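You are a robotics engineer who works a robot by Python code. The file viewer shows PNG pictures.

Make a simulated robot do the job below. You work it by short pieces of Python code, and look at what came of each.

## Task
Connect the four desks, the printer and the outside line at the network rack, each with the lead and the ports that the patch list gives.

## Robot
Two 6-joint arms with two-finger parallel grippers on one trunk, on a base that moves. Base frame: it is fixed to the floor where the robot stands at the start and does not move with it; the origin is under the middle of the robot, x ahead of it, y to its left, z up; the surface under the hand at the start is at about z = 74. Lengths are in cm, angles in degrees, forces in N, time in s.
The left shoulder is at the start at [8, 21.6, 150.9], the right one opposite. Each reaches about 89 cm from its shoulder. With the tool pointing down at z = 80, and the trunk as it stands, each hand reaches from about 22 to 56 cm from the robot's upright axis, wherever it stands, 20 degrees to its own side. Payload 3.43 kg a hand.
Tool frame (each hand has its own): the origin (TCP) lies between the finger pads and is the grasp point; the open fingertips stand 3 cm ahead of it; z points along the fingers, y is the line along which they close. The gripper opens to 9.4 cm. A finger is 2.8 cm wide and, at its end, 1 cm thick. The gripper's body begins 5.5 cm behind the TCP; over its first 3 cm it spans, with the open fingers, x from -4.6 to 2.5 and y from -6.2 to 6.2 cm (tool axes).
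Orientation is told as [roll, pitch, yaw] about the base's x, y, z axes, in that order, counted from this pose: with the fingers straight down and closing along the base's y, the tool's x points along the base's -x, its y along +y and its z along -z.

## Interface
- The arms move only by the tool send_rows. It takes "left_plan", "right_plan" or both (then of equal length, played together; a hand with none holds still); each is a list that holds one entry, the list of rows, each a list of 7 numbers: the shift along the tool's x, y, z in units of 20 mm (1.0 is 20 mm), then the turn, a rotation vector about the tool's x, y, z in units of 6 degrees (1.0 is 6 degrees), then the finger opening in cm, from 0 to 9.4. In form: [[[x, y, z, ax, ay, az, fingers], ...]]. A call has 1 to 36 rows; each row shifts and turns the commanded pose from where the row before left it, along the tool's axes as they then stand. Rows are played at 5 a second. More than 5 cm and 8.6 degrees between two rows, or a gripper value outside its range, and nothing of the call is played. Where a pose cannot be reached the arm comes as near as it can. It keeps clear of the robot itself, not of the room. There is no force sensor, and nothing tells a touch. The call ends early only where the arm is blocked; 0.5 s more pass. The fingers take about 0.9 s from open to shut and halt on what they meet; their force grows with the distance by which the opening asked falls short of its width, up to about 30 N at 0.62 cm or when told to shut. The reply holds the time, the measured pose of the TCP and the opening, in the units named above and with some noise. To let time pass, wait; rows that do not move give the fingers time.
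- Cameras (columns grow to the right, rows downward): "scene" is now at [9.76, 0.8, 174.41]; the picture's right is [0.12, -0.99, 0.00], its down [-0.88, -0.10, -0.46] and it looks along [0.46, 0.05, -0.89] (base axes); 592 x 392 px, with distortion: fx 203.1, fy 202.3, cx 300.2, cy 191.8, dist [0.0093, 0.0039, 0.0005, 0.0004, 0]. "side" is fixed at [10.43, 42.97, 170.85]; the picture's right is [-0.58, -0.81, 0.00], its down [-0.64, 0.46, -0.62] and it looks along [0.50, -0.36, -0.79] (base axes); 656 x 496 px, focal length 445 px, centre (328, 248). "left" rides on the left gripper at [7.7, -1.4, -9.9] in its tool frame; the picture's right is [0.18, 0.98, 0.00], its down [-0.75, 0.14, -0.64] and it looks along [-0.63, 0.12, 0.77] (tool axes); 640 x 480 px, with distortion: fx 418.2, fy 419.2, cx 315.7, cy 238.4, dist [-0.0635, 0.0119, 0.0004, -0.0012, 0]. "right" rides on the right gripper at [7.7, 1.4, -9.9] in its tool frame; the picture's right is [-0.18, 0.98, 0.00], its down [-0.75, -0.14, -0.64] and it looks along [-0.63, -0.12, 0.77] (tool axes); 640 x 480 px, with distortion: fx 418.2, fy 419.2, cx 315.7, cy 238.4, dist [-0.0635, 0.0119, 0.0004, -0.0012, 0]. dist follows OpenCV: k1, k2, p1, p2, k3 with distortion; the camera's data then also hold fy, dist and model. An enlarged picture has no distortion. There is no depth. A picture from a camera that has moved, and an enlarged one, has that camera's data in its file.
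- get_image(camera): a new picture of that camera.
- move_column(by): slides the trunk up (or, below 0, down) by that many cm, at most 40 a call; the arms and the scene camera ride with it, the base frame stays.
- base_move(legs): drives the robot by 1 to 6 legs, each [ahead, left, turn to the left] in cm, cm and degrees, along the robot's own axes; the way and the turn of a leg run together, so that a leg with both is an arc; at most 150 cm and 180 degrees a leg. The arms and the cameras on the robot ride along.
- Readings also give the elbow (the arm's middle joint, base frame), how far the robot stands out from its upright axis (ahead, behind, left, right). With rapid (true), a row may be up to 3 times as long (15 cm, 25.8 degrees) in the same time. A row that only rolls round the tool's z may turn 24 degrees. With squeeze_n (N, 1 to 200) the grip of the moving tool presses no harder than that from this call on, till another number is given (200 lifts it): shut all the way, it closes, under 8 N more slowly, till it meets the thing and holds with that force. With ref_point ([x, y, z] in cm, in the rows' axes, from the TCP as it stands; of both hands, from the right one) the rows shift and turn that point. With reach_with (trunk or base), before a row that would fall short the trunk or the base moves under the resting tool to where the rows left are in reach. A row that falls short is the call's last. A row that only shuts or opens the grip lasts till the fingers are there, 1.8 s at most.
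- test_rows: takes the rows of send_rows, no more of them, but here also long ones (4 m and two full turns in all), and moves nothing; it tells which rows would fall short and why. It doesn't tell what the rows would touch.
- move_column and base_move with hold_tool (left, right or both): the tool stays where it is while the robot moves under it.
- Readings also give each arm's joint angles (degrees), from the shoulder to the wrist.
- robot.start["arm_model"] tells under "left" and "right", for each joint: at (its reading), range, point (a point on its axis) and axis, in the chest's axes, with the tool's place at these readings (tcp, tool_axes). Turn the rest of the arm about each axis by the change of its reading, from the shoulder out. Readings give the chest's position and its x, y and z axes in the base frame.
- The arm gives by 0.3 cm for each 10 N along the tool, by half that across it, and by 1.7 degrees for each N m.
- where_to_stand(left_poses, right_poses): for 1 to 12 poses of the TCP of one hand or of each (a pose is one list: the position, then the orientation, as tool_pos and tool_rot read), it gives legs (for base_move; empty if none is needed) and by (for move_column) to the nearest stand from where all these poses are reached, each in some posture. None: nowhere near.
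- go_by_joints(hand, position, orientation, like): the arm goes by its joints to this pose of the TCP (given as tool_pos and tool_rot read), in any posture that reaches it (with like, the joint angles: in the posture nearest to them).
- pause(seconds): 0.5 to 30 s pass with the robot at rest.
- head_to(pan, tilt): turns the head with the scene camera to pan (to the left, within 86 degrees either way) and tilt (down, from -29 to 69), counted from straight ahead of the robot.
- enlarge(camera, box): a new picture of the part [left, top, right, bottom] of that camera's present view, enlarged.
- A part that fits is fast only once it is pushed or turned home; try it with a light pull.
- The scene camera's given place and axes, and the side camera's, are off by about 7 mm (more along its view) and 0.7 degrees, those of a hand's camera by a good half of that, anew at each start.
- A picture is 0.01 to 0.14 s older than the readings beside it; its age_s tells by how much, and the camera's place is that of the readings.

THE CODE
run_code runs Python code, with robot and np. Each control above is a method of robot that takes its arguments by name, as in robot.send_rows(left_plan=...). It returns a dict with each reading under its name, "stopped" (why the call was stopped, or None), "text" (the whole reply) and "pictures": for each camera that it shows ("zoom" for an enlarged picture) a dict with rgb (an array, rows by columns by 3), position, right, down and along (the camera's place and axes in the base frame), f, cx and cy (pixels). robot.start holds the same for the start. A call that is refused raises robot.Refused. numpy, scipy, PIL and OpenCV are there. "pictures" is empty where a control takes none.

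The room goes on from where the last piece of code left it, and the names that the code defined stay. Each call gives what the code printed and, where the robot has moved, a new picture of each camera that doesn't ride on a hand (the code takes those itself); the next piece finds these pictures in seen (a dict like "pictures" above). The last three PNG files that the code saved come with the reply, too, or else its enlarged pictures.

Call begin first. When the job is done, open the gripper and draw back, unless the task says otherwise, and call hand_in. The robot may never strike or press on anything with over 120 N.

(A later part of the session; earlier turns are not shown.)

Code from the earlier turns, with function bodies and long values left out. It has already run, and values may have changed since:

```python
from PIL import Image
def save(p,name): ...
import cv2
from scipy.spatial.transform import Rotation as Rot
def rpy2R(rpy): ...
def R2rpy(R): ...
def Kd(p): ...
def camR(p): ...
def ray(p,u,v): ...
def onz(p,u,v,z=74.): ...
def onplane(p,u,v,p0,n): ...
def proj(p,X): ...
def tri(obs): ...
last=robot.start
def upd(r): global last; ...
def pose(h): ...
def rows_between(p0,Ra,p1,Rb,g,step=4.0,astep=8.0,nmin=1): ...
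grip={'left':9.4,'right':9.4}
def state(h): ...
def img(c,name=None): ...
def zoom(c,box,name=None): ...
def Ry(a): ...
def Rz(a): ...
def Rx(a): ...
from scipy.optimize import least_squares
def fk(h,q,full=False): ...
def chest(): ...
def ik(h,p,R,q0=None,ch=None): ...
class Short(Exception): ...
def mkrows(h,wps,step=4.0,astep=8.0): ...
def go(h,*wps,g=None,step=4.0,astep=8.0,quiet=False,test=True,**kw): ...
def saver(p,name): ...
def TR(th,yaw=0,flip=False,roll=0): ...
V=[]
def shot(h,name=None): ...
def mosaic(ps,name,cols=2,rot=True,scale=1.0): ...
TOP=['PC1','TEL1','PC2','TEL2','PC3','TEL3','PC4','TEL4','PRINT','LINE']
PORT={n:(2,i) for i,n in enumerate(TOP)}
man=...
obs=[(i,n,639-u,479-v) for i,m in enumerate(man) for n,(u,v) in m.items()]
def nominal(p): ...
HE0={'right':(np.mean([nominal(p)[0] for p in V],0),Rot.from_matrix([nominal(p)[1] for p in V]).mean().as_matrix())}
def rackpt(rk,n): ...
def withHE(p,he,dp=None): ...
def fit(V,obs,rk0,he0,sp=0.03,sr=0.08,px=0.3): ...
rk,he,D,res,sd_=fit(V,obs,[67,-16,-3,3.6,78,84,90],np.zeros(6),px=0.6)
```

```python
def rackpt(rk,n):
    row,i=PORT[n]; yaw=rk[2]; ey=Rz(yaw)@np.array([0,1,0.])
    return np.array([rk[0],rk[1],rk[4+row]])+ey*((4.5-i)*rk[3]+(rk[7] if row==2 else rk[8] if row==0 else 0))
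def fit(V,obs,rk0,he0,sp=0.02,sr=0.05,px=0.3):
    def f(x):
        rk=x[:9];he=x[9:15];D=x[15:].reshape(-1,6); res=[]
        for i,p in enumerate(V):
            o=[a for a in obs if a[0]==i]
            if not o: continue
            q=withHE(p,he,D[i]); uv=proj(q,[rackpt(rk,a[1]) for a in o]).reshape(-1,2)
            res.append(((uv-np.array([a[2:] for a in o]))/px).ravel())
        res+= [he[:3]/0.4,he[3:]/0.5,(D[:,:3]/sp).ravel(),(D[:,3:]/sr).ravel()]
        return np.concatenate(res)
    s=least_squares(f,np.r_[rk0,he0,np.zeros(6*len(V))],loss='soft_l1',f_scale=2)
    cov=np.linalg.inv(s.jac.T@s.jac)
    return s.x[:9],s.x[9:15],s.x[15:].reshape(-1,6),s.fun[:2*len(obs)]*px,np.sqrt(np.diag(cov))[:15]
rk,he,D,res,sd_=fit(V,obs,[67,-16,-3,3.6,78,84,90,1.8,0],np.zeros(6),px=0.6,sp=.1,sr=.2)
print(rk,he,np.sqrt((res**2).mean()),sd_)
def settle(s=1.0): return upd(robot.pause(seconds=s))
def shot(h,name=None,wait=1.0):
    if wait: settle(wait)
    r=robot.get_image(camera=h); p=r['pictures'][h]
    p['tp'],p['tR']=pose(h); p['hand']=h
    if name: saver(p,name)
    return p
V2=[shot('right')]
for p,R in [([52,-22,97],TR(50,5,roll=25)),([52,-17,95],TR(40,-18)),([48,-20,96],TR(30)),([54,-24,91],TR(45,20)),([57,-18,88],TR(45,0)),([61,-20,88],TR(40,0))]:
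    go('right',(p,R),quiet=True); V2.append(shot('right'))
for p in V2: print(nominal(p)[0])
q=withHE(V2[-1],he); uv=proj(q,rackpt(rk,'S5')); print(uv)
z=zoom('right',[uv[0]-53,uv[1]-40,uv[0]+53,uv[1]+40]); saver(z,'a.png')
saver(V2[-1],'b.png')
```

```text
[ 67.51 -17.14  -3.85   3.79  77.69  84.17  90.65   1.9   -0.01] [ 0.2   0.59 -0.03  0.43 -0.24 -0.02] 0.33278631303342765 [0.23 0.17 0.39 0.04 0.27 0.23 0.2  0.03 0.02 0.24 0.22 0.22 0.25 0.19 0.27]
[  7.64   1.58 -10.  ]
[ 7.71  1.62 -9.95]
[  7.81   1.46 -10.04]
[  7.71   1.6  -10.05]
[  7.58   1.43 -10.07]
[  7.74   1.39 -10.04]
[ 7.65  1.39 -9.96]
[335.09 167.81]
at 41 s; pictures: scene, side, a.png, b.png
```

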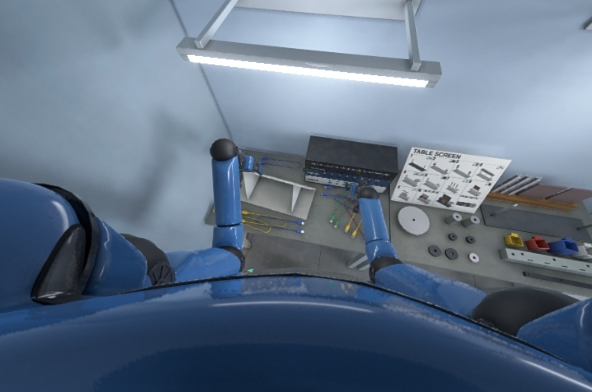

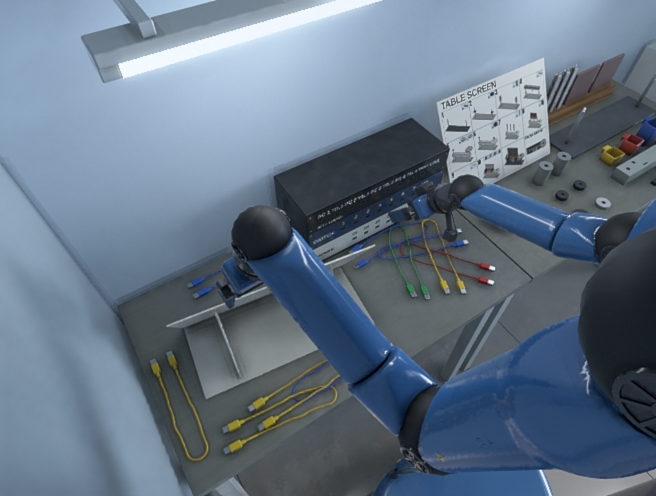

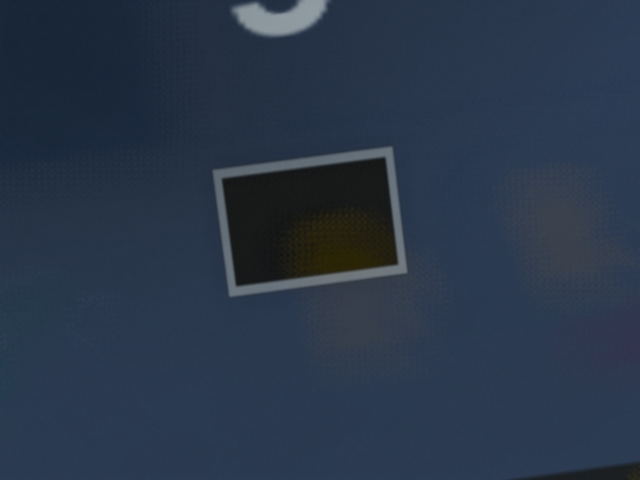

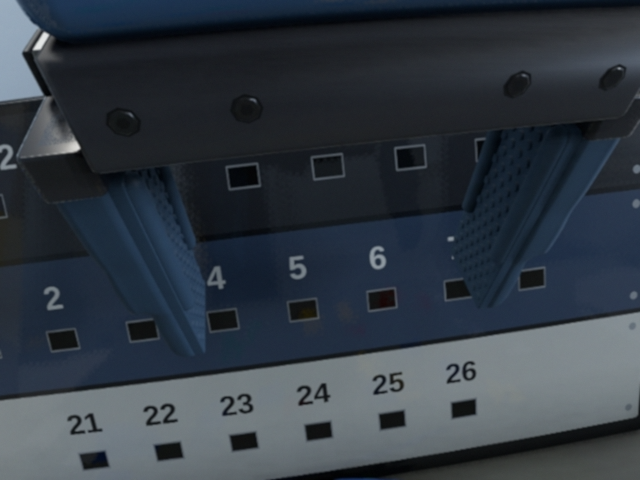

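```python
def withHE(p,he,dp=None,mode=None):
    mode=mode or MODE
    t0,Rc0=HE0[p['hand']]
    q=dict(p)
    if mode=='tool': tR=p['tR']; tp=p['tp']
    else: tR=camR(p)@Rc0.T; tp=np.array(p['position'])-tR@t0
    if dp is not None: tp=tp+dp[:3]; tR=tR@Rot.from_rotvec(dp[3:],degrees=True).as_matrix()
    Rc=tR@Rot.from_rotvec(he[3:],degrees=True).as_matrix()@Rc0
    q['position']=tp+tR@(t0+he[:3]); q['right'],q['down'],q['along']=Rc.T; q['tp2']=tp;q['tR2']=tR; return q
MODE='cam'
def rectify(q,c,eu,ev,wu,wv,s):
    nu,nv=int(wu*s)|1,int(wv*s)|1
    U,W=np.meshgrid((np.arange(nu)-nu//2)/s,(np.arange(nv)-nv//2)/s)
    X=np.array(c)+U[...,None]*np.array(eu)+W[...,None]*np.array(ev)
    uv=proj(q,X.reshape(-1,3)).reshape(nv,nu,2).astype(np.float32)
    return cv2.remap(np.asarray(q['rgb']),uv[...,0],uv[...,1],cv2.INTER_CUBIC)
z['hand']='right'; z['tp'],z['tR']=V2[-1]['tp'],V2[-1]['tR']
qz=withHE(z,he); ey=Rz(rk[2])@np.array([0,1,0.]); ex=Rz(rk[2])@np.array([1,0,0.]); ez=np.array([0,0,1.])
for pt in [(213,170),(392,147),(407,272),(230,297),(223,179),(385,158),(398,264),(237,286)]:
    X=onplane(qz,639-pt[0],479-pt[1],rackpt(rk,'S5'),ex)-rackpt(rk,'S5'); print(round(X@ey,3),round(X@ez,3))
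```

```text
0.695 0.642
-0.713 0.636
-0.712 -0.4
0.695 -0.408
0.627 0.559
-0.649 0.554
-0.649 -0.324
0.629 -0.326
at 41 s; pictures: none, as the robot has not moved
```

```python
S_=50
def mk_tmpl(row,s=S_):
    nu,nv=int(1.9*s)|1,int(1.45*s)|1
    U,W=np.meshgrid((np.arange(nu)-nu//2)/s,(np.arange(nv)-nv//2)/s)
    def box(w,h): return np.clip((w/2-abs(U))*s+.5,0,1)*np.clip((h/2-abs(W))*s+.5,0,1)
    bg={0:140,1:60,2:40}[row]
    T=bg+(110-bg)*box(1.41,1.04)+(22-110)*box(1.28,0.88)
    return T.astype(np.float32)
TM={r:mk_tmpl(r) for r in range(3)}
def subpix(C):
    j,i=np.unravel_index(np.argmax(C),C.shape)
    if i in(0,C.shape[1]-1) or j in (0,C.shape[0]-1): return None
    di=.5*(C[j,i-1]-C[j,i+1])/(C[j,i-1]-2*C[j,i]+C[j,i+1]); dj=.5*(C[j-1,i]-C[j+1,i])/(C[j-1,i]-2*C[j,i]+C[j+1,i])
    return i+di-C.shape[1]//2,j+dj-C.shape[0]//2,C[j,i]
def detect_ports(q,rk,thr=0.8,names=None,search=0.8):
    ey=Rz(rk[2])@np.array([0,1,0.]); out={}
    H,W=q['rgb'].shape[:2]
    for n in (names or PORT):
        c=rackpt(rk,n); d=(c-q['position'])@np.array(q['along'])
        if d<3: continue
        cc=(c-q['position'])@camR(q)
        if abs(cc[0]/cc[2])>1 or abs(cc[1]/cc[2])>.8: continue
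        uv=proj(q,c); m=q['f']/d*1.0
        if not(m<uv[0]<W-m and m*.8<uv[1]<H-m*.8): continue
        P=rectify(q,c,ey,ez,1.9+search,1.45+search,S_).astype(np.float32).mean(2)
        sig=max(0.9*d/q['f']*S_,0.8)
        T=cv2.GaussianBlur(TM[PORT[n][0]],(0,0),sig)
        C=cv2.matchTemplate(P,T,cv2.TM_CCOEFF_NORMED); s=subpix(C)
        if s is None or s[2]<thr: continue
        X=c+ey*s[0]/S_+ez*s[1]/S_; out[n]=(*proj(q,X),s[2])
    return out
obs2=[]
for i,p in enumerate(V2):
    d=detect_ports(withHE(p,he),rk); print(i,len(d),np.array([v[2] for v in d.values()]))
    obs2+=[(i,n,v[0],v[1]) for n,v in d.items()]
for MODE in('tool','cam'):
    rk_,he_,D,res,sd_=fit(V2,obs2,rk,he,px=0.15,sp=0.03,sr=0.08)
    print(MODE,rk_,he_,np.sqrt((res**2).mean())); print(sd_); print(D)
```

```text
0 15 [0.98 0.96 0.98 0.97 0.97 0.97 0.97 0.98 0.96 0.98 0.98 0.98 0.98 0.98 0.98]
1 14 [0.98 0.95 0.98 0.97 0.99 0.97 0.98 0.98 0.99 0.99 0.99 0.99 1.   1.  ]
2 19 [0.97 0.92 0.98 0.97 0.98 0.98 0.98 0.96 0.98 0.97 0.98 0.99 0.98 0.98 0.98 0.99 1.   1.   0.99]
3 20 [0.97 0.98 0.97 0.98 0.97 0.97 0.98 0.97 0.96 0.98 0.99 0.98 0.97 0.97 0.99 0.99 0.99 0.99 0.99 0.99]
4 19 [0.93 0.97 0.98 0.95 0.98 0.87 0.98 0.96 0.98 0.98 0.97 0.98 0.98 0.99 0.99 0.99 1.   1.   0.99]
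5 15 [0.99 0.98 0.98 0.98 0.95 0.97 0.98 0.98 0.98 1.   1.   1.   1.   1.   1.  ]
6 15 [0.99 0.94 0.96 0.98 0.95 0.93 0.97 0.98 0.88 0.98 1.   1.   1.   1.   1.  ]
tool [ 67.75 -17.02  -3.3    3.81  77.52  84.05  90.58   1.91  -0.  ] [ 0.21  0.48  0.05  0.17 -0.17 -0.4 ] 0.04511232061787528
[0.08 0.05 0.13 0.01 0.09 0.08 0.07 0.01 0.   0.08 0.07 0.08 0.09 0.05 0.1 ]
[[ 0.13  0.09 -0.01  0.03  0.03 -0.  ]
 [ 0.    0.02 -0.01  0.07  0.06 -0.01]
 [-0.   -0.03 -0.03  0.1   0.03  0.05]
 [-0.03  0.    0.04 -0.03 -0.11 -0.01]
 [-0.04 -0.05  0.02 -0.04 -0.01 -0.03]
 [-0.03 -0.04  0.04 -0.   -0.04  0.04]
 [ 0.04  0.02 -0.04 -0.11  0.02 -0.04]]
cam [ 67.71 -16.95  -3.7    3.81  77.63  84.15  90.66   1.9   -0.  ] [ 0.16  0.75 -0.01  0.49 -0.17 -0.15] 0.04914464300610691
[0.07 0.07 0.14 0.01 0.08 0.07 0.07 0.01 0.   0.08 0.08 0.07 0.1  0.05 0.11]
[[ 0.08 -0.    0.07  0.14 -0.01  0.05]
 [ 0.   -0.04 -0.02  0.05 -0.07 -0.11]
 [ 0.06  0.01  0.   -0.03  0.03 -0.01]
 [-0.02 -0.07  0.01 -0.   -0.09  0.07]
 [-0.07  0.   -0.09 -0.01  0.08 -0.02]
 [ 0.01  0.05  0.04 -0.06 -0.01  0.  ]
 [-0.06  0.04 -0.02 -0.03  0.07 -0.  ]]
at 41 s; pictures: none, as the robot has not moved
```

```python
MODE='tool'
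rk,he,D,res,sd_=fit(V2,obs2,rk,he,px=0.15,sp=0.05,sr=0.08); print(rk,he)
HE={'right':he.copy()}
def cal(p): return withHE(p,HE[p['hand']])
def zshot(p,box,name=None):
    z=zoom(p['hand'],box); z['hand']=p['hand']; z['tp'],z['tR']=p['tp'],p['tR']
    if name: saver(z,name)
    return z
def zat(p,X,w=106,name=None):
    uv=proj(cal(p),X); h=w*.75
    u=np.clip(uv[0],w/2,640-w/2); v=np.clip(uv[1],h/2,480-h/2)
    return zshot(p,[u-w/2,v-h/2,u+w/2,v+h/2],name)
go('right',([48,-20,96],TR(20)),([38,-18,92],TR(0)))
A1=shot('right','a.png')
z1=zat(A1,[48,-12.5,74.5],140,'b.png')
```

```text
[ 67.76 -17.03  -3.27   3.81  77.54  84.06  90.59   1.91  -0.  ] [ 0.2   0.45  0.05  0.15 -0.17 -0.42]
right: [37.72, -18.15, 92.02] [0.0, -0.1, 0.0] g=9.4 j=[-6.6, -8.9, 0.0, 102.0, 0.0, -93.0, 6.5] err [-0.28 -0.15  0.02] 0.1
at 44 s; pictures: scene, side, a.png, b.png
```

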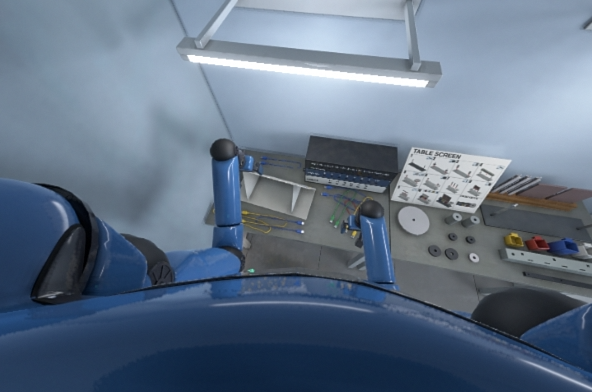

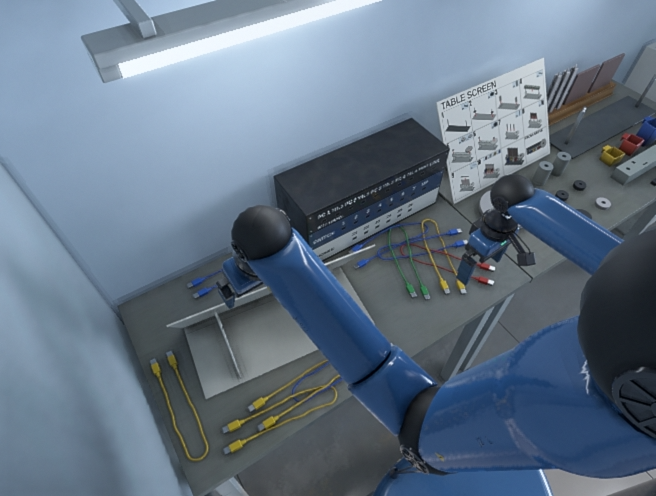

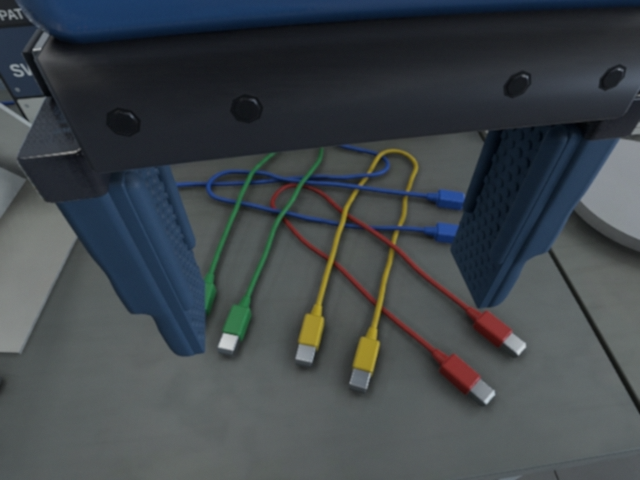

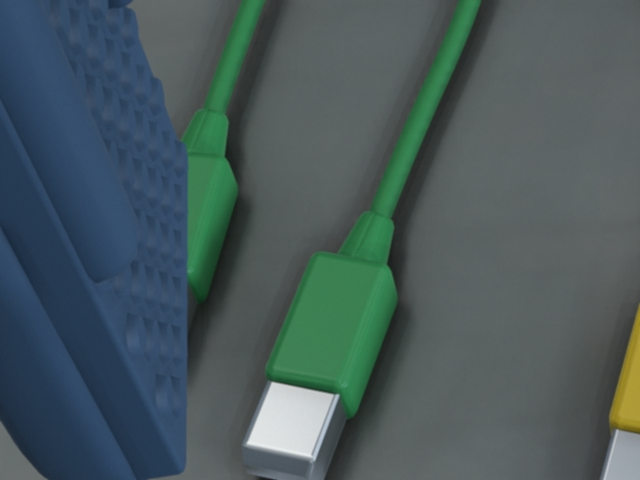

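```python
go('right',([44,-16,86],TR(0)))
A2=shot('right','a.png')
z2=zat(A2,[47.5,-14,74.5],140,'b.png')
go('right',([51,-17,89],TR(0)))
A3=shot('right','c.png')
```

```text
right: [44.1, -15.9, 86.02] [-0.1, 0.1, 0.1] g=9.4 j=[-8.9, 3.2, 0.0, 78.2, 0.0, -81.5, 8.8] err [0.1  0.1  0.02] 0.2
right: [50.96, -16.92, 89.04] [-0.1, 0.0, 0.1] g=9.4 j=[-6.2, 13.7, 0.0, 70.2, 0.0, -84.0, 6.1] err [-0.04  0.08  0.04] 0.1
at 48 s; pictures: scene, side, a.png, b.png, c.png
```

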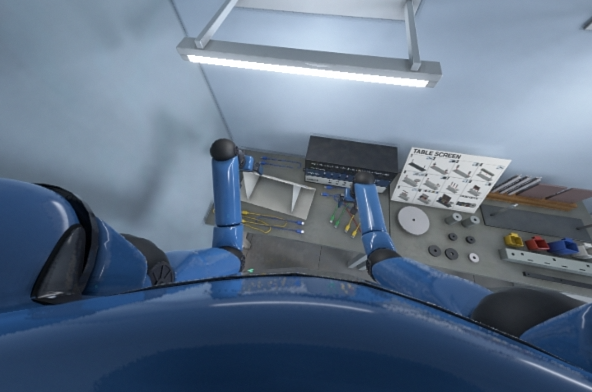

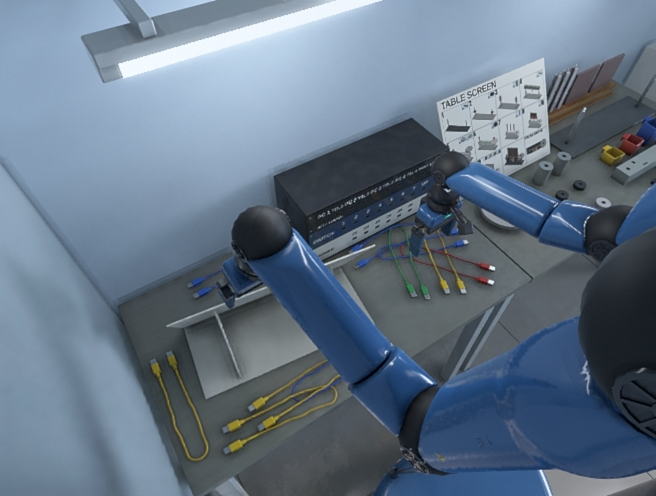

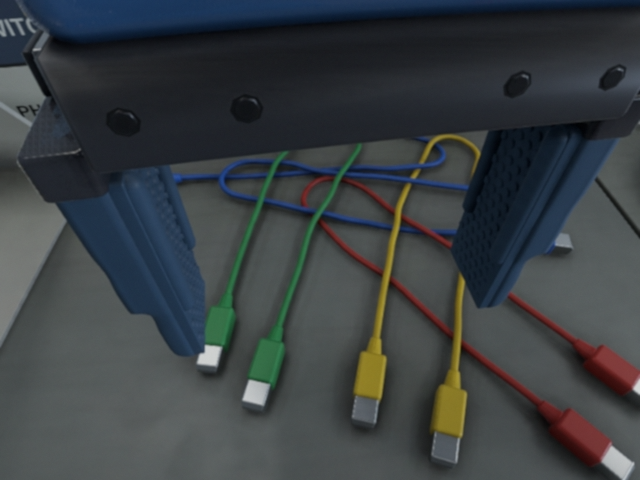

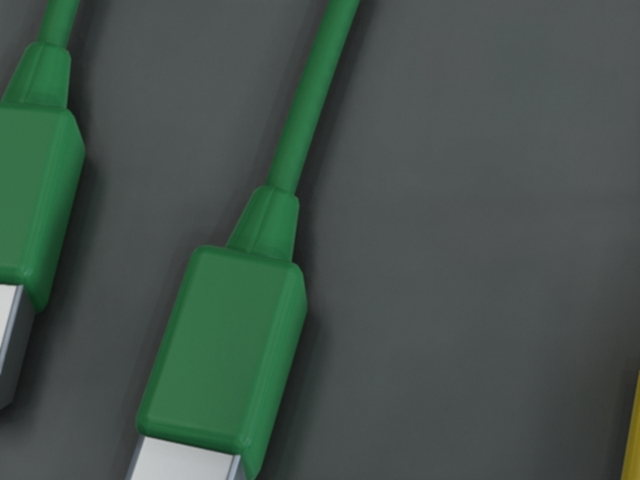

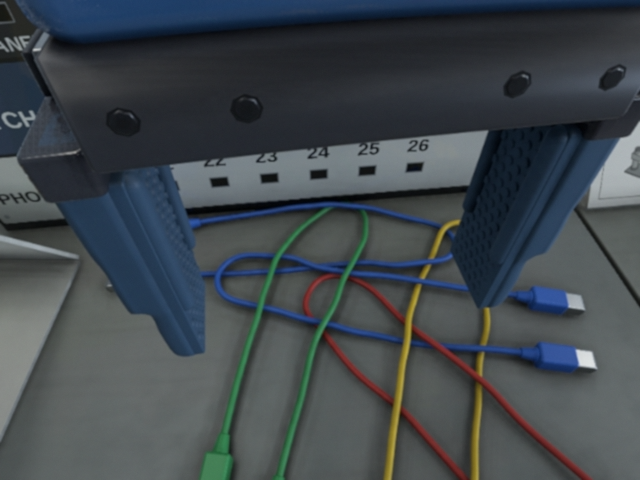

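```python
def rb(b): return [639-b[2],479-b[3],639-b[0],479-b[1]]
za=zshot(A3,rb([200,190,400,340]),'a.png')
zb=zshot(A3,rb([350,190,550,340]),'b.png')
zc=zshot(A3,rb([290,300,520,472]),'c.png')
def ob(p,u,v): return (cal(p),639-u,479-v)
print('metal/body L',tri([ob(z1,271,382),ob(z2,145,437)]))
print('metal/body R',tri([ob(z1,334,395),ob(z2,231,456)]))
print('boot end',tri([ob(z1,379,213),ob(z2,280,189)]))
print('tip',tri([ob(A1,226,350),ob(A2,254,404)]))
for n,pt in dict(mL=(271,382),mR=(334,395),tL=(245,443),tR=(310,457),bL=(266,372),bR=(349,389),bbL=(313,255),bbR=(390,268)).items():
    print(n,onz(cal(z1),639-pt[0],479-pt[1],75.0))
rkb=rackpt(rk,'P24')
print('rack bottom',onplane(cal(A3),639-330,479-203,rkb,ex))
```

```text
metal/body L (array([ 45.1 , -11.69,  74.91]), [0.04, 0.04])
metal/body R (array([ 44.76, -12.64,  74.78]), [0.03, 0.03])
boot end (array([ 47.98, -13.56,  74.91]), [0.03, 0.03])
tip (array([ 43.9 , -11.82,  74.51]), [0.05, 0.05])
mL [ 45.03 -11.67  75.  ]
mR [ 44.63 -12.64  75.  ]
tL [ 44.05 -11.26  75.  ]
tR [ 43.64 -12.24  75.  ]
bL [ 45.22 -11.6   75.  ]
bR [ 44.69 -12.88  75.  ]
bbL [ 47.26 -12.41  75.  ]
bbR [ 46.79 -13.66  75.  ]
rack bottom [ 67.58 -19.97  74.26]
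at 48 s; pictures: a.png, b.png, c.png
```

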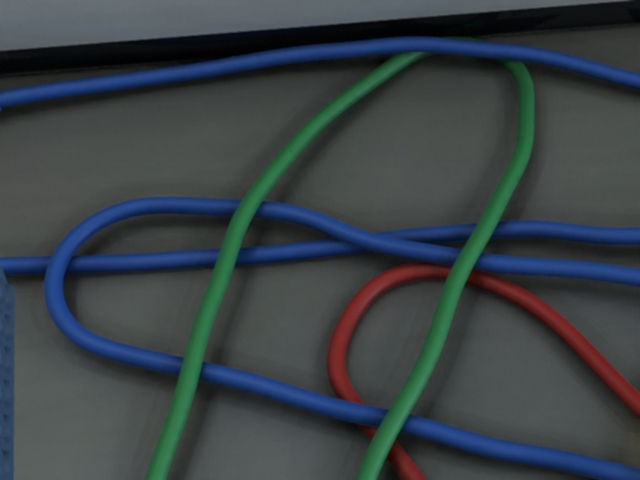

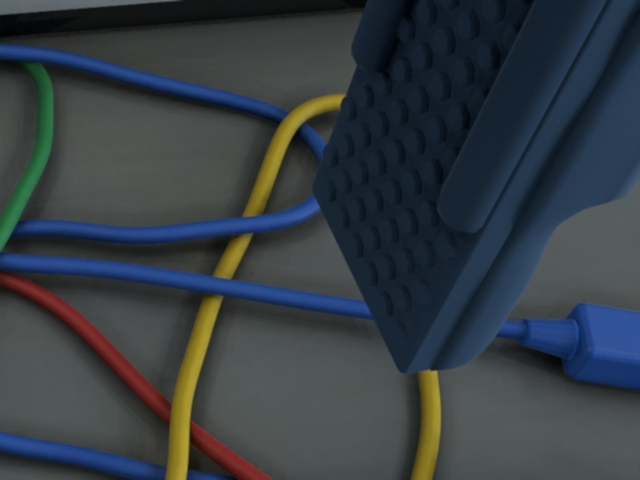

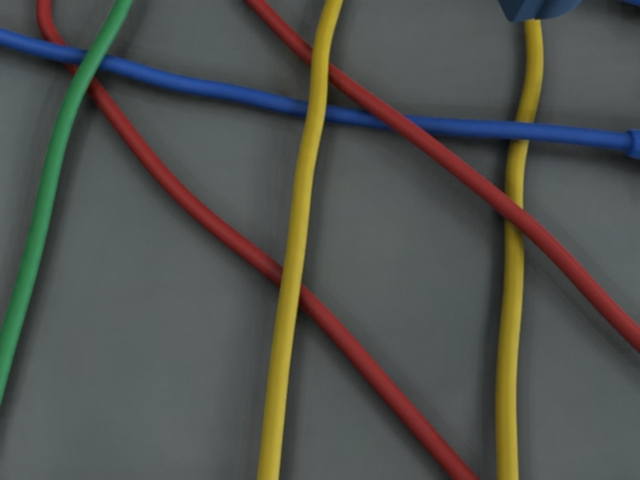

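```python
def toolcam(p,he=None):
    he=HE[p['hand']] if he is None else he
    t0,Rc0=HE0[p['hand']]; q=dict(p)
    Rc=Rot.from_rotvec(he[3:],degrees=True).as_matrix()@Rc0
    q['position']=t0+he[:3]; q['right'],q['down'],q['along']=Rc.T; return q
q=toolcam(zb)
for pt in [(315,190),(402,372),(352,70),(440,213)]:
    print(onplane(q,639-pt[0],479-pt[1],[0,-4.7,0],np.array([0,1,0])))
def setgrip(h,g,**kw):
    grip[h]=g
    r=upd(robot.send_rows(**{h+'_plan':[[[0,0,0,0,0,0,g]]]},**kw)); return r[h+'_grip_width']
go('right',([44,-28,92],TR(0)),quiet=True)
F0=shot('right')
f1=zshot(F0,rb([110,200,323,360]),'a.png')
print(setgrip('right',1.5))
F1=shot('right','b.png')
f2=zshot(F1,rb([250,210,463,370]),'c.png')
```

```text
[-1.2  -4.7   2.56]
[ 1.41 -4.7   2.57]
[-1.34 -4.7   0.58]
[ 0.84 -4.7   0.43]
1.52
at 53 s; pictures: scene, side, a.png, b.png, c.png
```

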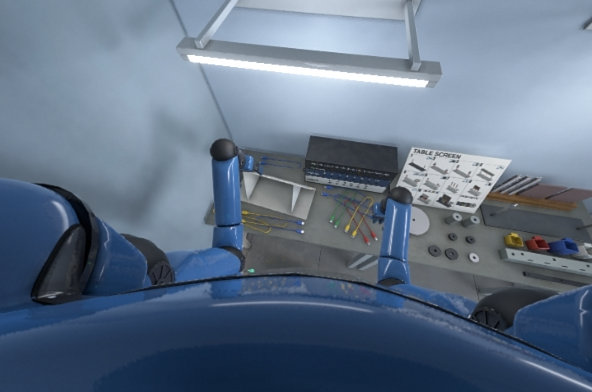

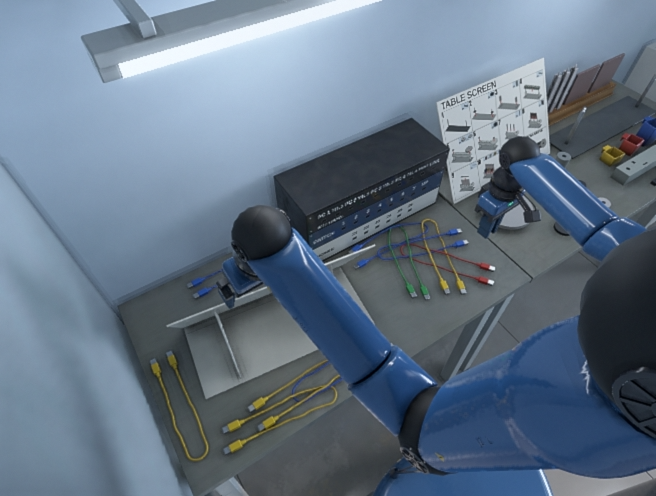

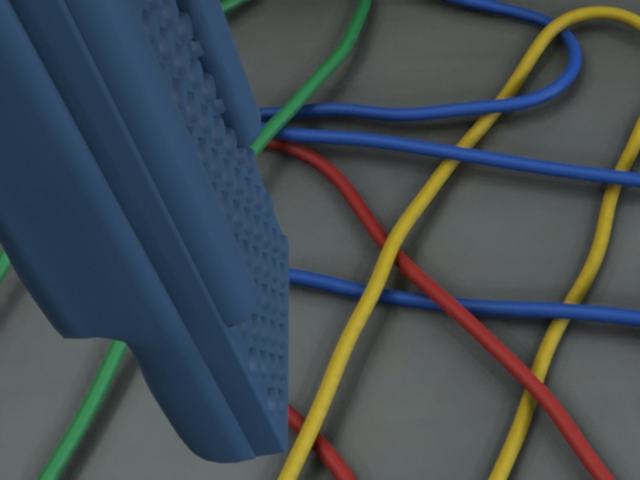

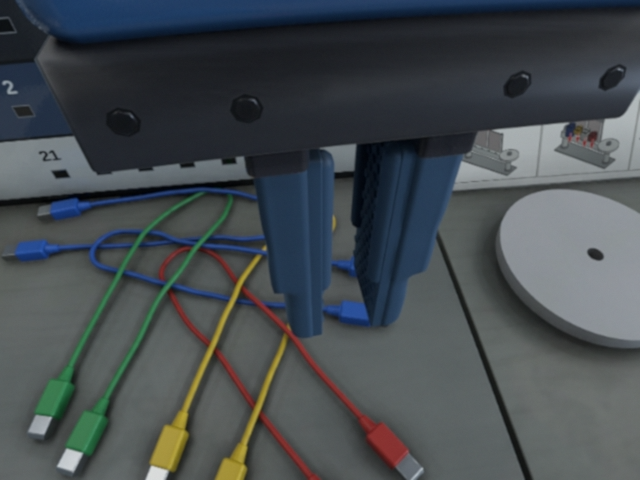

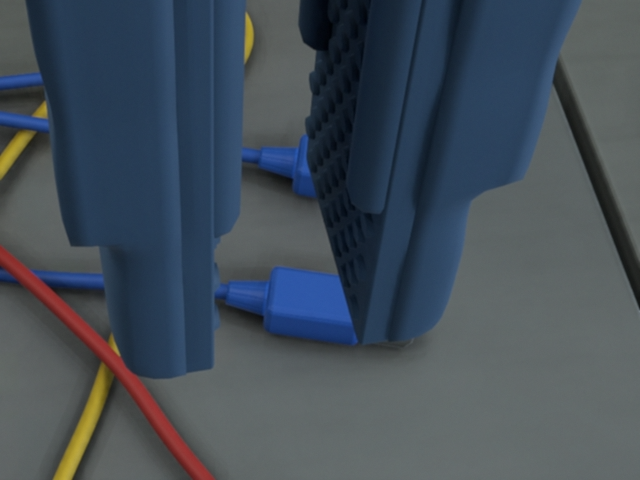

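```python
def lowcorner(h):
    p,R=pose(h); return min((p+R@np.array([sx*1.4,sy*(grip[h]/2+0.5),3.0]) for sx in(-1,1) for sy in(-1,1)),key=lambda a:a[2])
R=TR(25)
tgt=np.array([38,-12,75.0])-R@np.array([1.4,0,3.0])
go('right',(tgt+[0,0,8],R),(tgt,R)); settle()
print(lowcorner('right'))
d=R.T@np.array([0,0,-0.15])/2
z0=lowcorner('right')[2]
for i in range(10):
    upd(robot.send_rows(right_plan=[[[*map(float,d),0,0,0,1.5]]])); settle(0.5)
    zc=z0-0.15*(i+1); lc=lowcorner('right')
    print(round(zc,2),lc,last['right_tool_pos'],last['right_tool_rot'])
    if lc[2]-zc>0.25: break
go('right',(tgt+[0,0,8],R))
```

```text
right: [38.21, -11.99, 78.18] [0.1, -25.0, -0.2] g=1.52 j=[-24.1, -10.7, 0.0, 73.7, -15.3, -41.0, 33.9] err [ 0.21  0.01 -0.13] 0.2
[ 38.22 -13.12  74.92]
74.77 [ 38.08 -13.21  74.86] [38.1, -11.97, 78.17] [0.2, -24.8, -0.2]
74.62 [ 38.09 -13.24  74.77] [38.11, -12.0, 78.08] [0.2, -24.8, -0.2]
74.47 [ 38.1  -13.21  74.38] [38.12, -11.97, 77.69] [0.2, -24.8, -0.2]
74.32 [ 38.06 -13.3   74.51] [38.08, -12.06, 77.82] [0.2, -24.8, -0.2]
74.17 [ 38.15 -13.22  74.22] [38.17, -11.98, 77.53] [0.2, -24.8, -0.2]
74.02 [ 38.   -13.27  74.1 ] [38.02, -12.03, 77.41] [0.2, -24.8, -0.2]
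73.87 [ 37.99 -13.26  74.1 ] [38.01, -12.02, 77.41] [0.1, -24.8, -0.2]
73.72 [ 38.   -13.27  74.1 ] [38.01, -12.02, 77.41] [0.0, -25.0, -0.2]
right: [37.95, -11.96, 85.87] [0.1, -24.9, -0.2] g=1.52 j=[-24.1, -16.6, 0.0, 94.0, -12.0, -55.1, 29.3] err [-0.05  0.04 -0.44] 0.2
at 64 s; pictures: scene, side
```

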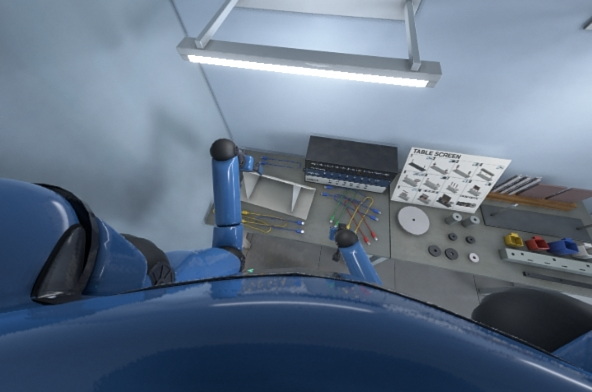

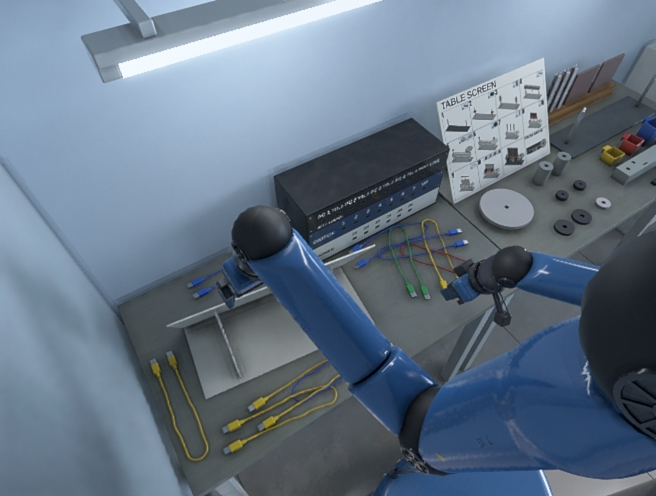

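```python
def pnp(p,thr=0.85,iters=2,q=None):
    q=cal(p) if q is None else q
    for it in range(iters):
        d=detect_ports(q,rk,thr)
        if len(d)<4: return None
        X=np.array([rackpt(rk,n) for n in d]); uv=np.array([v[:2] for v in d.values()])
        q0=cal(p); c0=np.array(q0['position']); Rc0=camR(q0); tp=p['tp']
        def mk(x):
            q=dict(q0); dR=Rot.from_rotvec(x[3:],degrees=True).as_matrix()
            q['position']=tp+x[:3]+dR@(c0-tp); q['right'],q['down'],q['along']=(dR@Rc0).T
            q['tp2']=tp+x[:3]; q['tR2']=dR@p['tR']; return q
        s=least_squares(lambda x:np.r_[((proj(mk(x),X)-uv)/0.1).ravel(),x[:3]/0.15,x[3:]/0.25],np.zeros(6),loss='soft_l1')
        q=mk(s.x); q['n']=len(d); q['rms']=float(np.sqrt((s.fun[:-6]**2).mean())*0.1); q['dx']=s.x
    return q
def rel(h,d,rv=(0,0,0),n=1,**kw):
    # shift d (base axes, cm) and turn rv (base axes, deg) of the commanded pose
    p,R=pose(h); rows=rows_between(p,R,p+np.array(d,float),Rot.from_rotvec(np.array(rv,float),degrees=True).as_matrix()@R,grip[h],nmin=n)
    r=upd(robot.send_rows(**{h+'_plan':[rows]},**kw))
    if r['stopped'] or 'out of reach' in r['text']: print(r['text'])
    return r
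RY=rk[2]
go('right',([45,-20,90],TR(25,RY)),([61,-24,87],TR(25,RY)))
cum=np.zeros(3); base=None
for d in [(0,0,0),(0,0,0),(.15,0,0),(.15,0,0),(.15,0,0),(0,.1,0),(0,.1,0),(0,-.1,0),(0,-.1,0),(0,0,.1),(0,0,.1),(0,0,-.1),(0,0,-.1),(1,0,0),(-1,0,0)]:
    rel('right',d); cum+=d; p=shot('right',wait=0.7); q=pnp(p)
    a=p['tp']-cum; b=withHE(p,HE['right'],mode='cam')['tp2']-cum; c=q['tp2']-cum
    if base is None: base=a.copy()
    print(d,'tool',a-base,'cam',b-base,'pnp',c-base,q['dx'][3:],q['n'],round(q['rms'],2),last['chest position'])
saver(p,'a.png')
```

```text
right: [61.14, -23.96, 87.2] [0.0, -24.9, -3.2] g=1.52 j=[2.4, 18.2, 0.0, 56.8, -0.3, -50.2, 0.8] err [0.14 0.04 0.2 ] 0.1
(0, 0, 0) tool [0. 0. 0.] cam [-0.04 -0.01  0.02] pnp [ 0.02 -0.05 -0.02] [0.05 0.05 0.11] 8 0.03 [-0.08, 0.0, 150.81]
(0, 0, 0) tool [-0.17 -0.01  0.12] cam [-0.06 -0.    0.03] pnp [ 0.01 -0.06 -0.01] [0.05 0.04 0.11] 8 0.03 [-0.05, 0.04, 150.86]
(0.15, 0, 0) tool [-0.1  -0.06 -0.01] cam [-0.12 -0.13 -0.09] pnp [-0.02 -0.04 -0.04] [0.05 0.03 0.12] 8 0.03 [-0.04, 0.04, 150.86]
(0.15, 0, 0) tool [-0.02  0.02 -0.05] cam [-0.05 -0.05 -0.15] pnp [ 0.07 -0.02 -0.08] [0.05 0.08 0.14] 9 0.12 [-0.04, 0.04, 150.86]
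(0.15, 0, 0) tool [-0.06  0.03 -0.09] cam [-0.21 -0.11 -0.1 ] pnp [ 0.03 -0.01 -0.11] [0.05 0.08 0.13] 9 0.14 [-0.05, 0.04, 150.86]
(0, 0.1, 0) tool [-0.06 -0.07 -0.09] cam [-0.21 -0.21 -0.11] pnp [ 0.04 -0.1  -0.12] [0.04 0.09 0.13] 9 0.14 [-0.05, 0.04, 150.86]
(0, 0.1, 0) tool [-0.04  0.07 -0.02] cam [-0.06 -0.1  -0.17] pnp [ 0.05 -0.05 -0.09] [0.03 0.03 0.1 ] 9 0.03 [-0.05, 0.04, 150.86]
(0, -0.1, 0) tool [-0.02 -0.07 -0.03] cam [ 0.   -0.1  -0.17] pnp [-0.   -0.06 -0.13] [0.04 0.09 0.13] 9 0.11 [-0.05, 0.04, 150.86]
(0, -0.1, 0) tool [ 0.07 -0.1  -0.06] cam [-0.04  0.01 -0.07] pnp [ 0.04 -0.06 -0.06] [0.05 0.08 0.13] 9 0.14 [-0.05, 0.04, 150.86]
(0, 0, 0.1) tool [ 0.12 -0.13 -0.09] cam [-0.03 -0.04 -0.08] pnp [ 0.05 -0.06 -0.1 ] [0.05 0.09 0.13] 9 0.13 [-0.05, 0.04, 150.86]
(0, 0, 0.1) tool [ 0.11 -0.06 -0.16] cam [ 0.03 -0.01 -0.19] pnp [ 0.06 -0.06 -0.14] [0.05 0.08 0.13] 9 0.13 [-0.05, 0.04, 150.86]
(0, 0, -0.1) tool [-0.16 -0.04 -0.05] cam [-0.16 -0.05  0.01] pnp [-0.02 -0.07 -0.07] [0.05 0.08 0.13] 9 0.14 [-0.05, 0.04, 150.86]
(0, 0, -0.1) tool [-0.11 -0.04 -0.13] cam [-0.03 -0.18 -0.2 ] pnp [ 0.   -0.07 -0.1 ] [0.04 0.07 0.13] 9 0.13 [-0.04, 0.04, 150.86]
(1, 0, 0) tool [ 0.   -0.05  0.  ] cam [ 0.02 -0.09 -0.1 ] pnp [ 0.02 -0.06 -0.08] [-0.05  0.17  0.06] 8 0.01 [-0.05, 0.04, 150.86]
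(-1, 0, 0) tool [-0.14  0.06  0.02] cam [-0.07 -0.14 -0.05] pnp [-0.05 -0.08 -0.03] [-0.04  0.12  0.06] 8 0.02 [0.03, -0.04, 150.86]
at 85 s; pictures: scene, side, a.png
```

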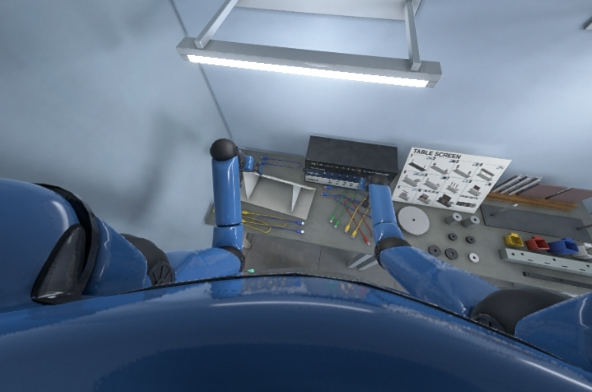

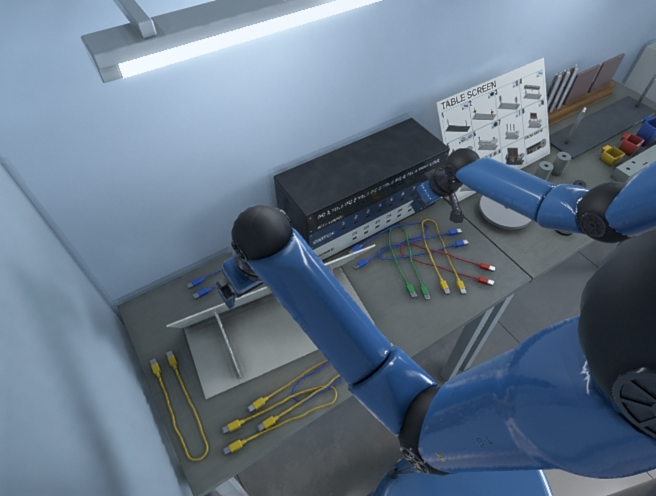

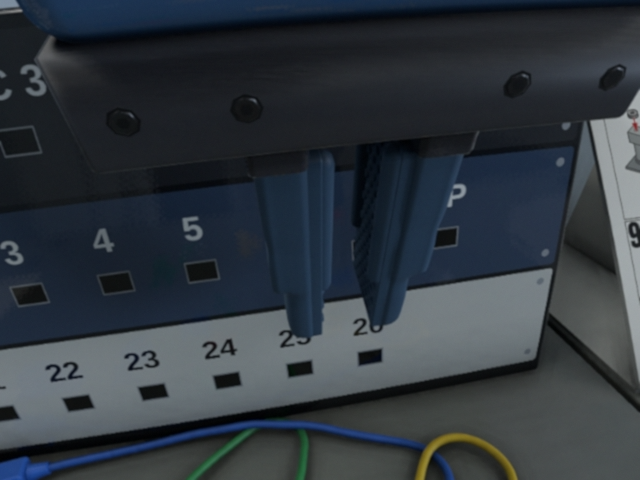

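```python
CMD={}
def sync(h,q=None):
    CMD[h]=(q['tp2'].copy(),q['tR2'].copy()) if q is not None else pose(h)
sync('right',q); sync('left')
def mkrows(h,wps,step=4.0,astep=8.0):
    p,R=CMD[h]; rows=[]
    for (p1,R1) in wps:
        p1=p if p1 is None else np.array(p1,float)
        R1=R if R1 is None else (np.array(R1) if np.ndim(R1)==2 else rpy2R(R1))
        rows+=rows_between(p,R,p1,R1,grip[h],step,astep); p,R=p1,R1
    return rows,p,R
def integ(p,R,rows):
    for r in rows:
        p=p+R@np.array(r[:3])*2; R=R@Rot.from_rotvec(np.array(r[3:6])*6,degrees=True).as_matrix()
    return p,R
def go(h,*wps,g=None,step=4.0,astep=8.0,quiet=True,test=True,**kw):
    if g is not None: grip[h]=g
    rows,p,R=mkrows(h,wps,step,astep)
    for i in range(0,len(rows),36):
        ch=rows[i:i+36]
        if test:
            t=robot.test_rows(**{h+'_plan':[ch]})['text']
            if 'every row is in reach' not in t: raise Short(t)
        r=upd(robot.send_rows(**{h+'_plan':[ch]},**kw))
        if r['stopped'] or 'out of reach' in r['text']:
            print(r['text']); sync(h); raise Short(str(r['stopped']))
        CMD[h]=integ(*CMD[h],ch)
    pe,Re=pose(h); ae=np.degrees(Rot.from_matrix(R.T@Re).magnitude())
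    if not quiet or np.linalg.norm(pe-p)>0.5 or ae>1.2: print(state(h),'err',pe-p,round(ae,1))
    return r
def rel(h,d,rv=(0,0,0),**kw):
    p,R=CMD[h]; kw.setdefault('test',False)
    return go(h,(p+np.array(d,float),Rot.from_rotvec(np.array(rv,float),degrees=True).as_matrix()@R),**kw)
go('right',([52,-32,92],TR(25,RY)),([46,-42,96],TR(25,RY)),quiet=False)
go('left',([48,5,110],TR(25,-10)),([47,-12,102],TR(30,-25)),quiet=False)
VL=[shot('left','a.png')]
go('left',([46,-14,99],TR(35,-65)),quiet=False)
pl=shot('left','b.png')
zoom('side',[400,120,600,270],'c.png');
```

```text
right: [45.88, -41.98, 95.97] [0.2, -25.0, -3.2] g=1.52 j=[34.4, -0.5, 0.0, 97.1, 13.2, -75.4, -32.2] err [-0.12  0.02 -0.03] 0.2
left: [47.0, -12.06, 102.02] [0.1, -29.7, -24.5] g=9.39 j=[-44.6, 10.2, 0.0, 93.7, -10.1, -75.8, 20.0] err [ 0.   -0.06  0.02] 0.6
left: [46.13, -13.97, 99.07] [-0.1, -34.9, -65.0] g=9.39 j=[-36.9, 9.2, 0.0, 87.9, 17.1, -66.4, -30.6] err [0.13 0.03 0.07] 0.1
at 93 s; pictures: scene, side, a.png, b.png, c.png
```

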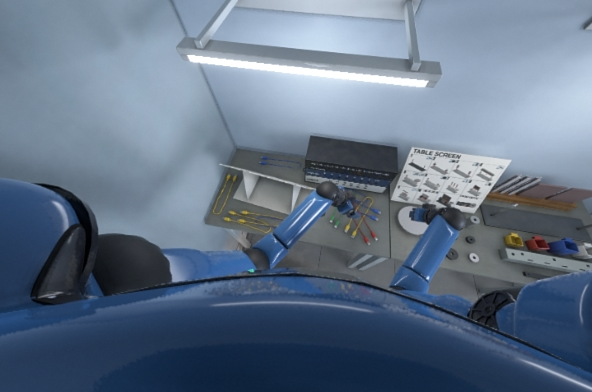

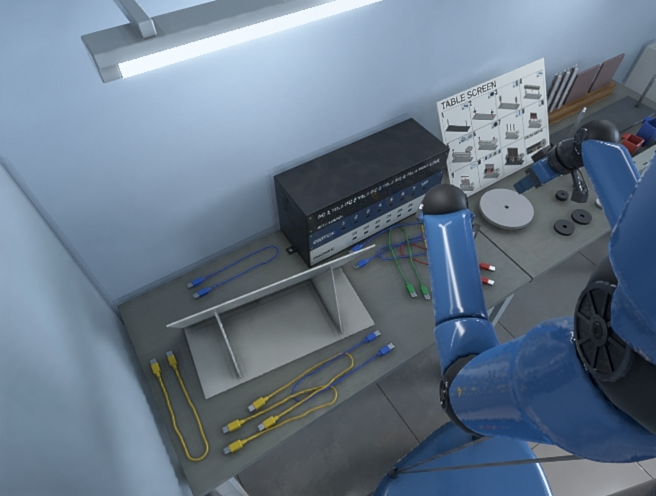

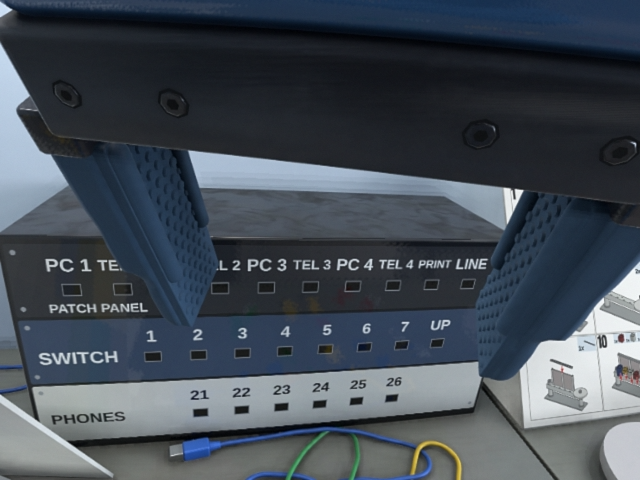

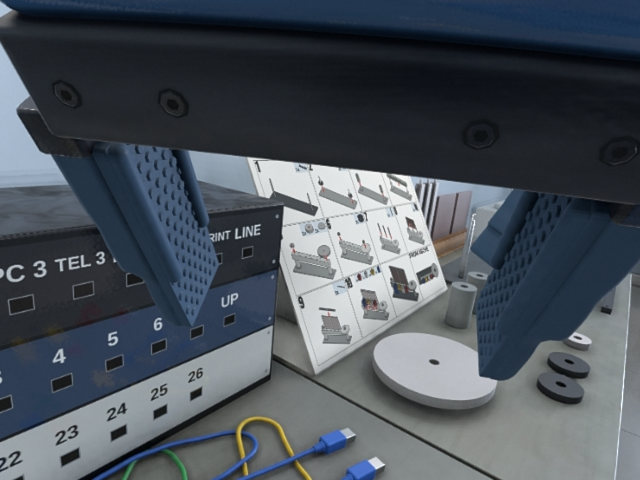

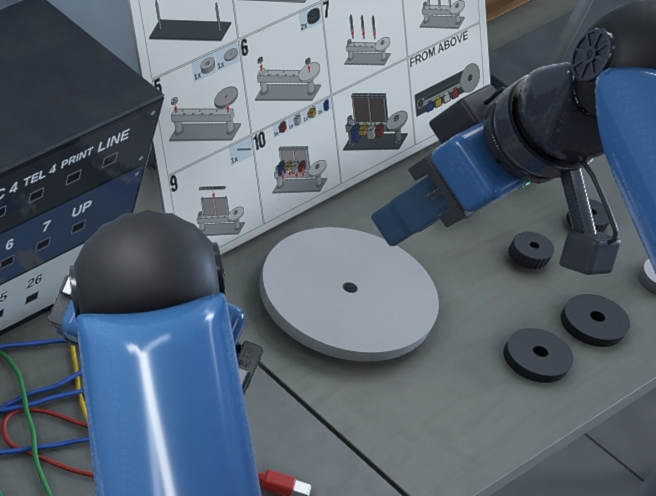

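```python
VL.append(pl)
go('left',([44,-14,97],TR(48,-92)),quiet=False)
pg=shot('left','a.png'); gR=CMD['right']
for p,R in [([52,-14,98],TR(45,-30,roll=0)),([50,-16,98],TR(45,-10,roll=-15)),([52,-18,96],TR(45,-15,roll=20)),([58,-18,94],TR(30,-15)),([50,-16,98],TR(25,10))]:
    go('left',(p,R)); VL.append(shot('left'))
HE0['left']=(np.array([7.7,-1.4,-9.9]),Rot.from_matrix([nominal(p)[1] for p in VL]).mean().as_matrix())
print(np.mean([nominal(p)[0] for p in VL],0))
HE['left']=np.zeros(6)
def getobs(Vs,search=0.8):
    o=[]
    for i,p in enumerate(Vs):
        d=detect_ports(cal(p),rk,0.85,search=search); print(i,len(d),end='; ')
        o+=[(i,n,v[0],v[1]) for n,v in d.items()]
    return o
oL=getobs(VL,2.0)
rkL,heL,D,res,sd_=fit(VL,oL,rk,HE['left'],px=0.15,sp=0.07,sr=0.08)
print(rkL,heL,np.sqrt((res**2).mean())); print(sd_); print(D)
mosaic(VL[2:6],'b.png',scale=0.6)
```

```text
left: [44.1, -14.1, 97.01] [-0.2, -48.0, -91.9] g=9.39 j=[-29.1, 10.6, 0.0, 76.6, 45.5, -68.3, -73.1] err [ 0.1  -0.1   0.01] 0.1
[  7.77  -1.44 -10.01]
0 17; 1 7; 2 16; 3 19; 4 9; 5 14; 6 19; [ 67.78 -16.96  -3.28   3.83  77.18  83.74  90.3    1.92  -0.  ] [-0.28  0.42  0.16 -0.39 -0.21 -0.1 ] 0.06689497863072041
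[0.13 0.1  0.17 0.02 0.2  0.17 0.15 0.01 0.   0.11 0.09 0.14 0.11 0.06 0.14]
[[-0.02  0.08 -0.    0.05 -0.03  0.02]
 [-0.04  0.02 -0.06 -0.01 -0.01 -0.03]
 [ 0.03 -0.04 -0.01 -0.01  0.01  0.04]
 [ 0.01 -0.03 -0.06  0.09  0.06  0.04]
 [ 0.01 -0.15  0.07 -0.06 -0.   -0.  ]
 [-0.01  0.08  0.06 -0.07  0.04 -0.05]
 [ 0.01  0.02  0.    0.01 -0.07 -0.01]]
at 108 s; pictures: scene, side, a.png, b.png
```

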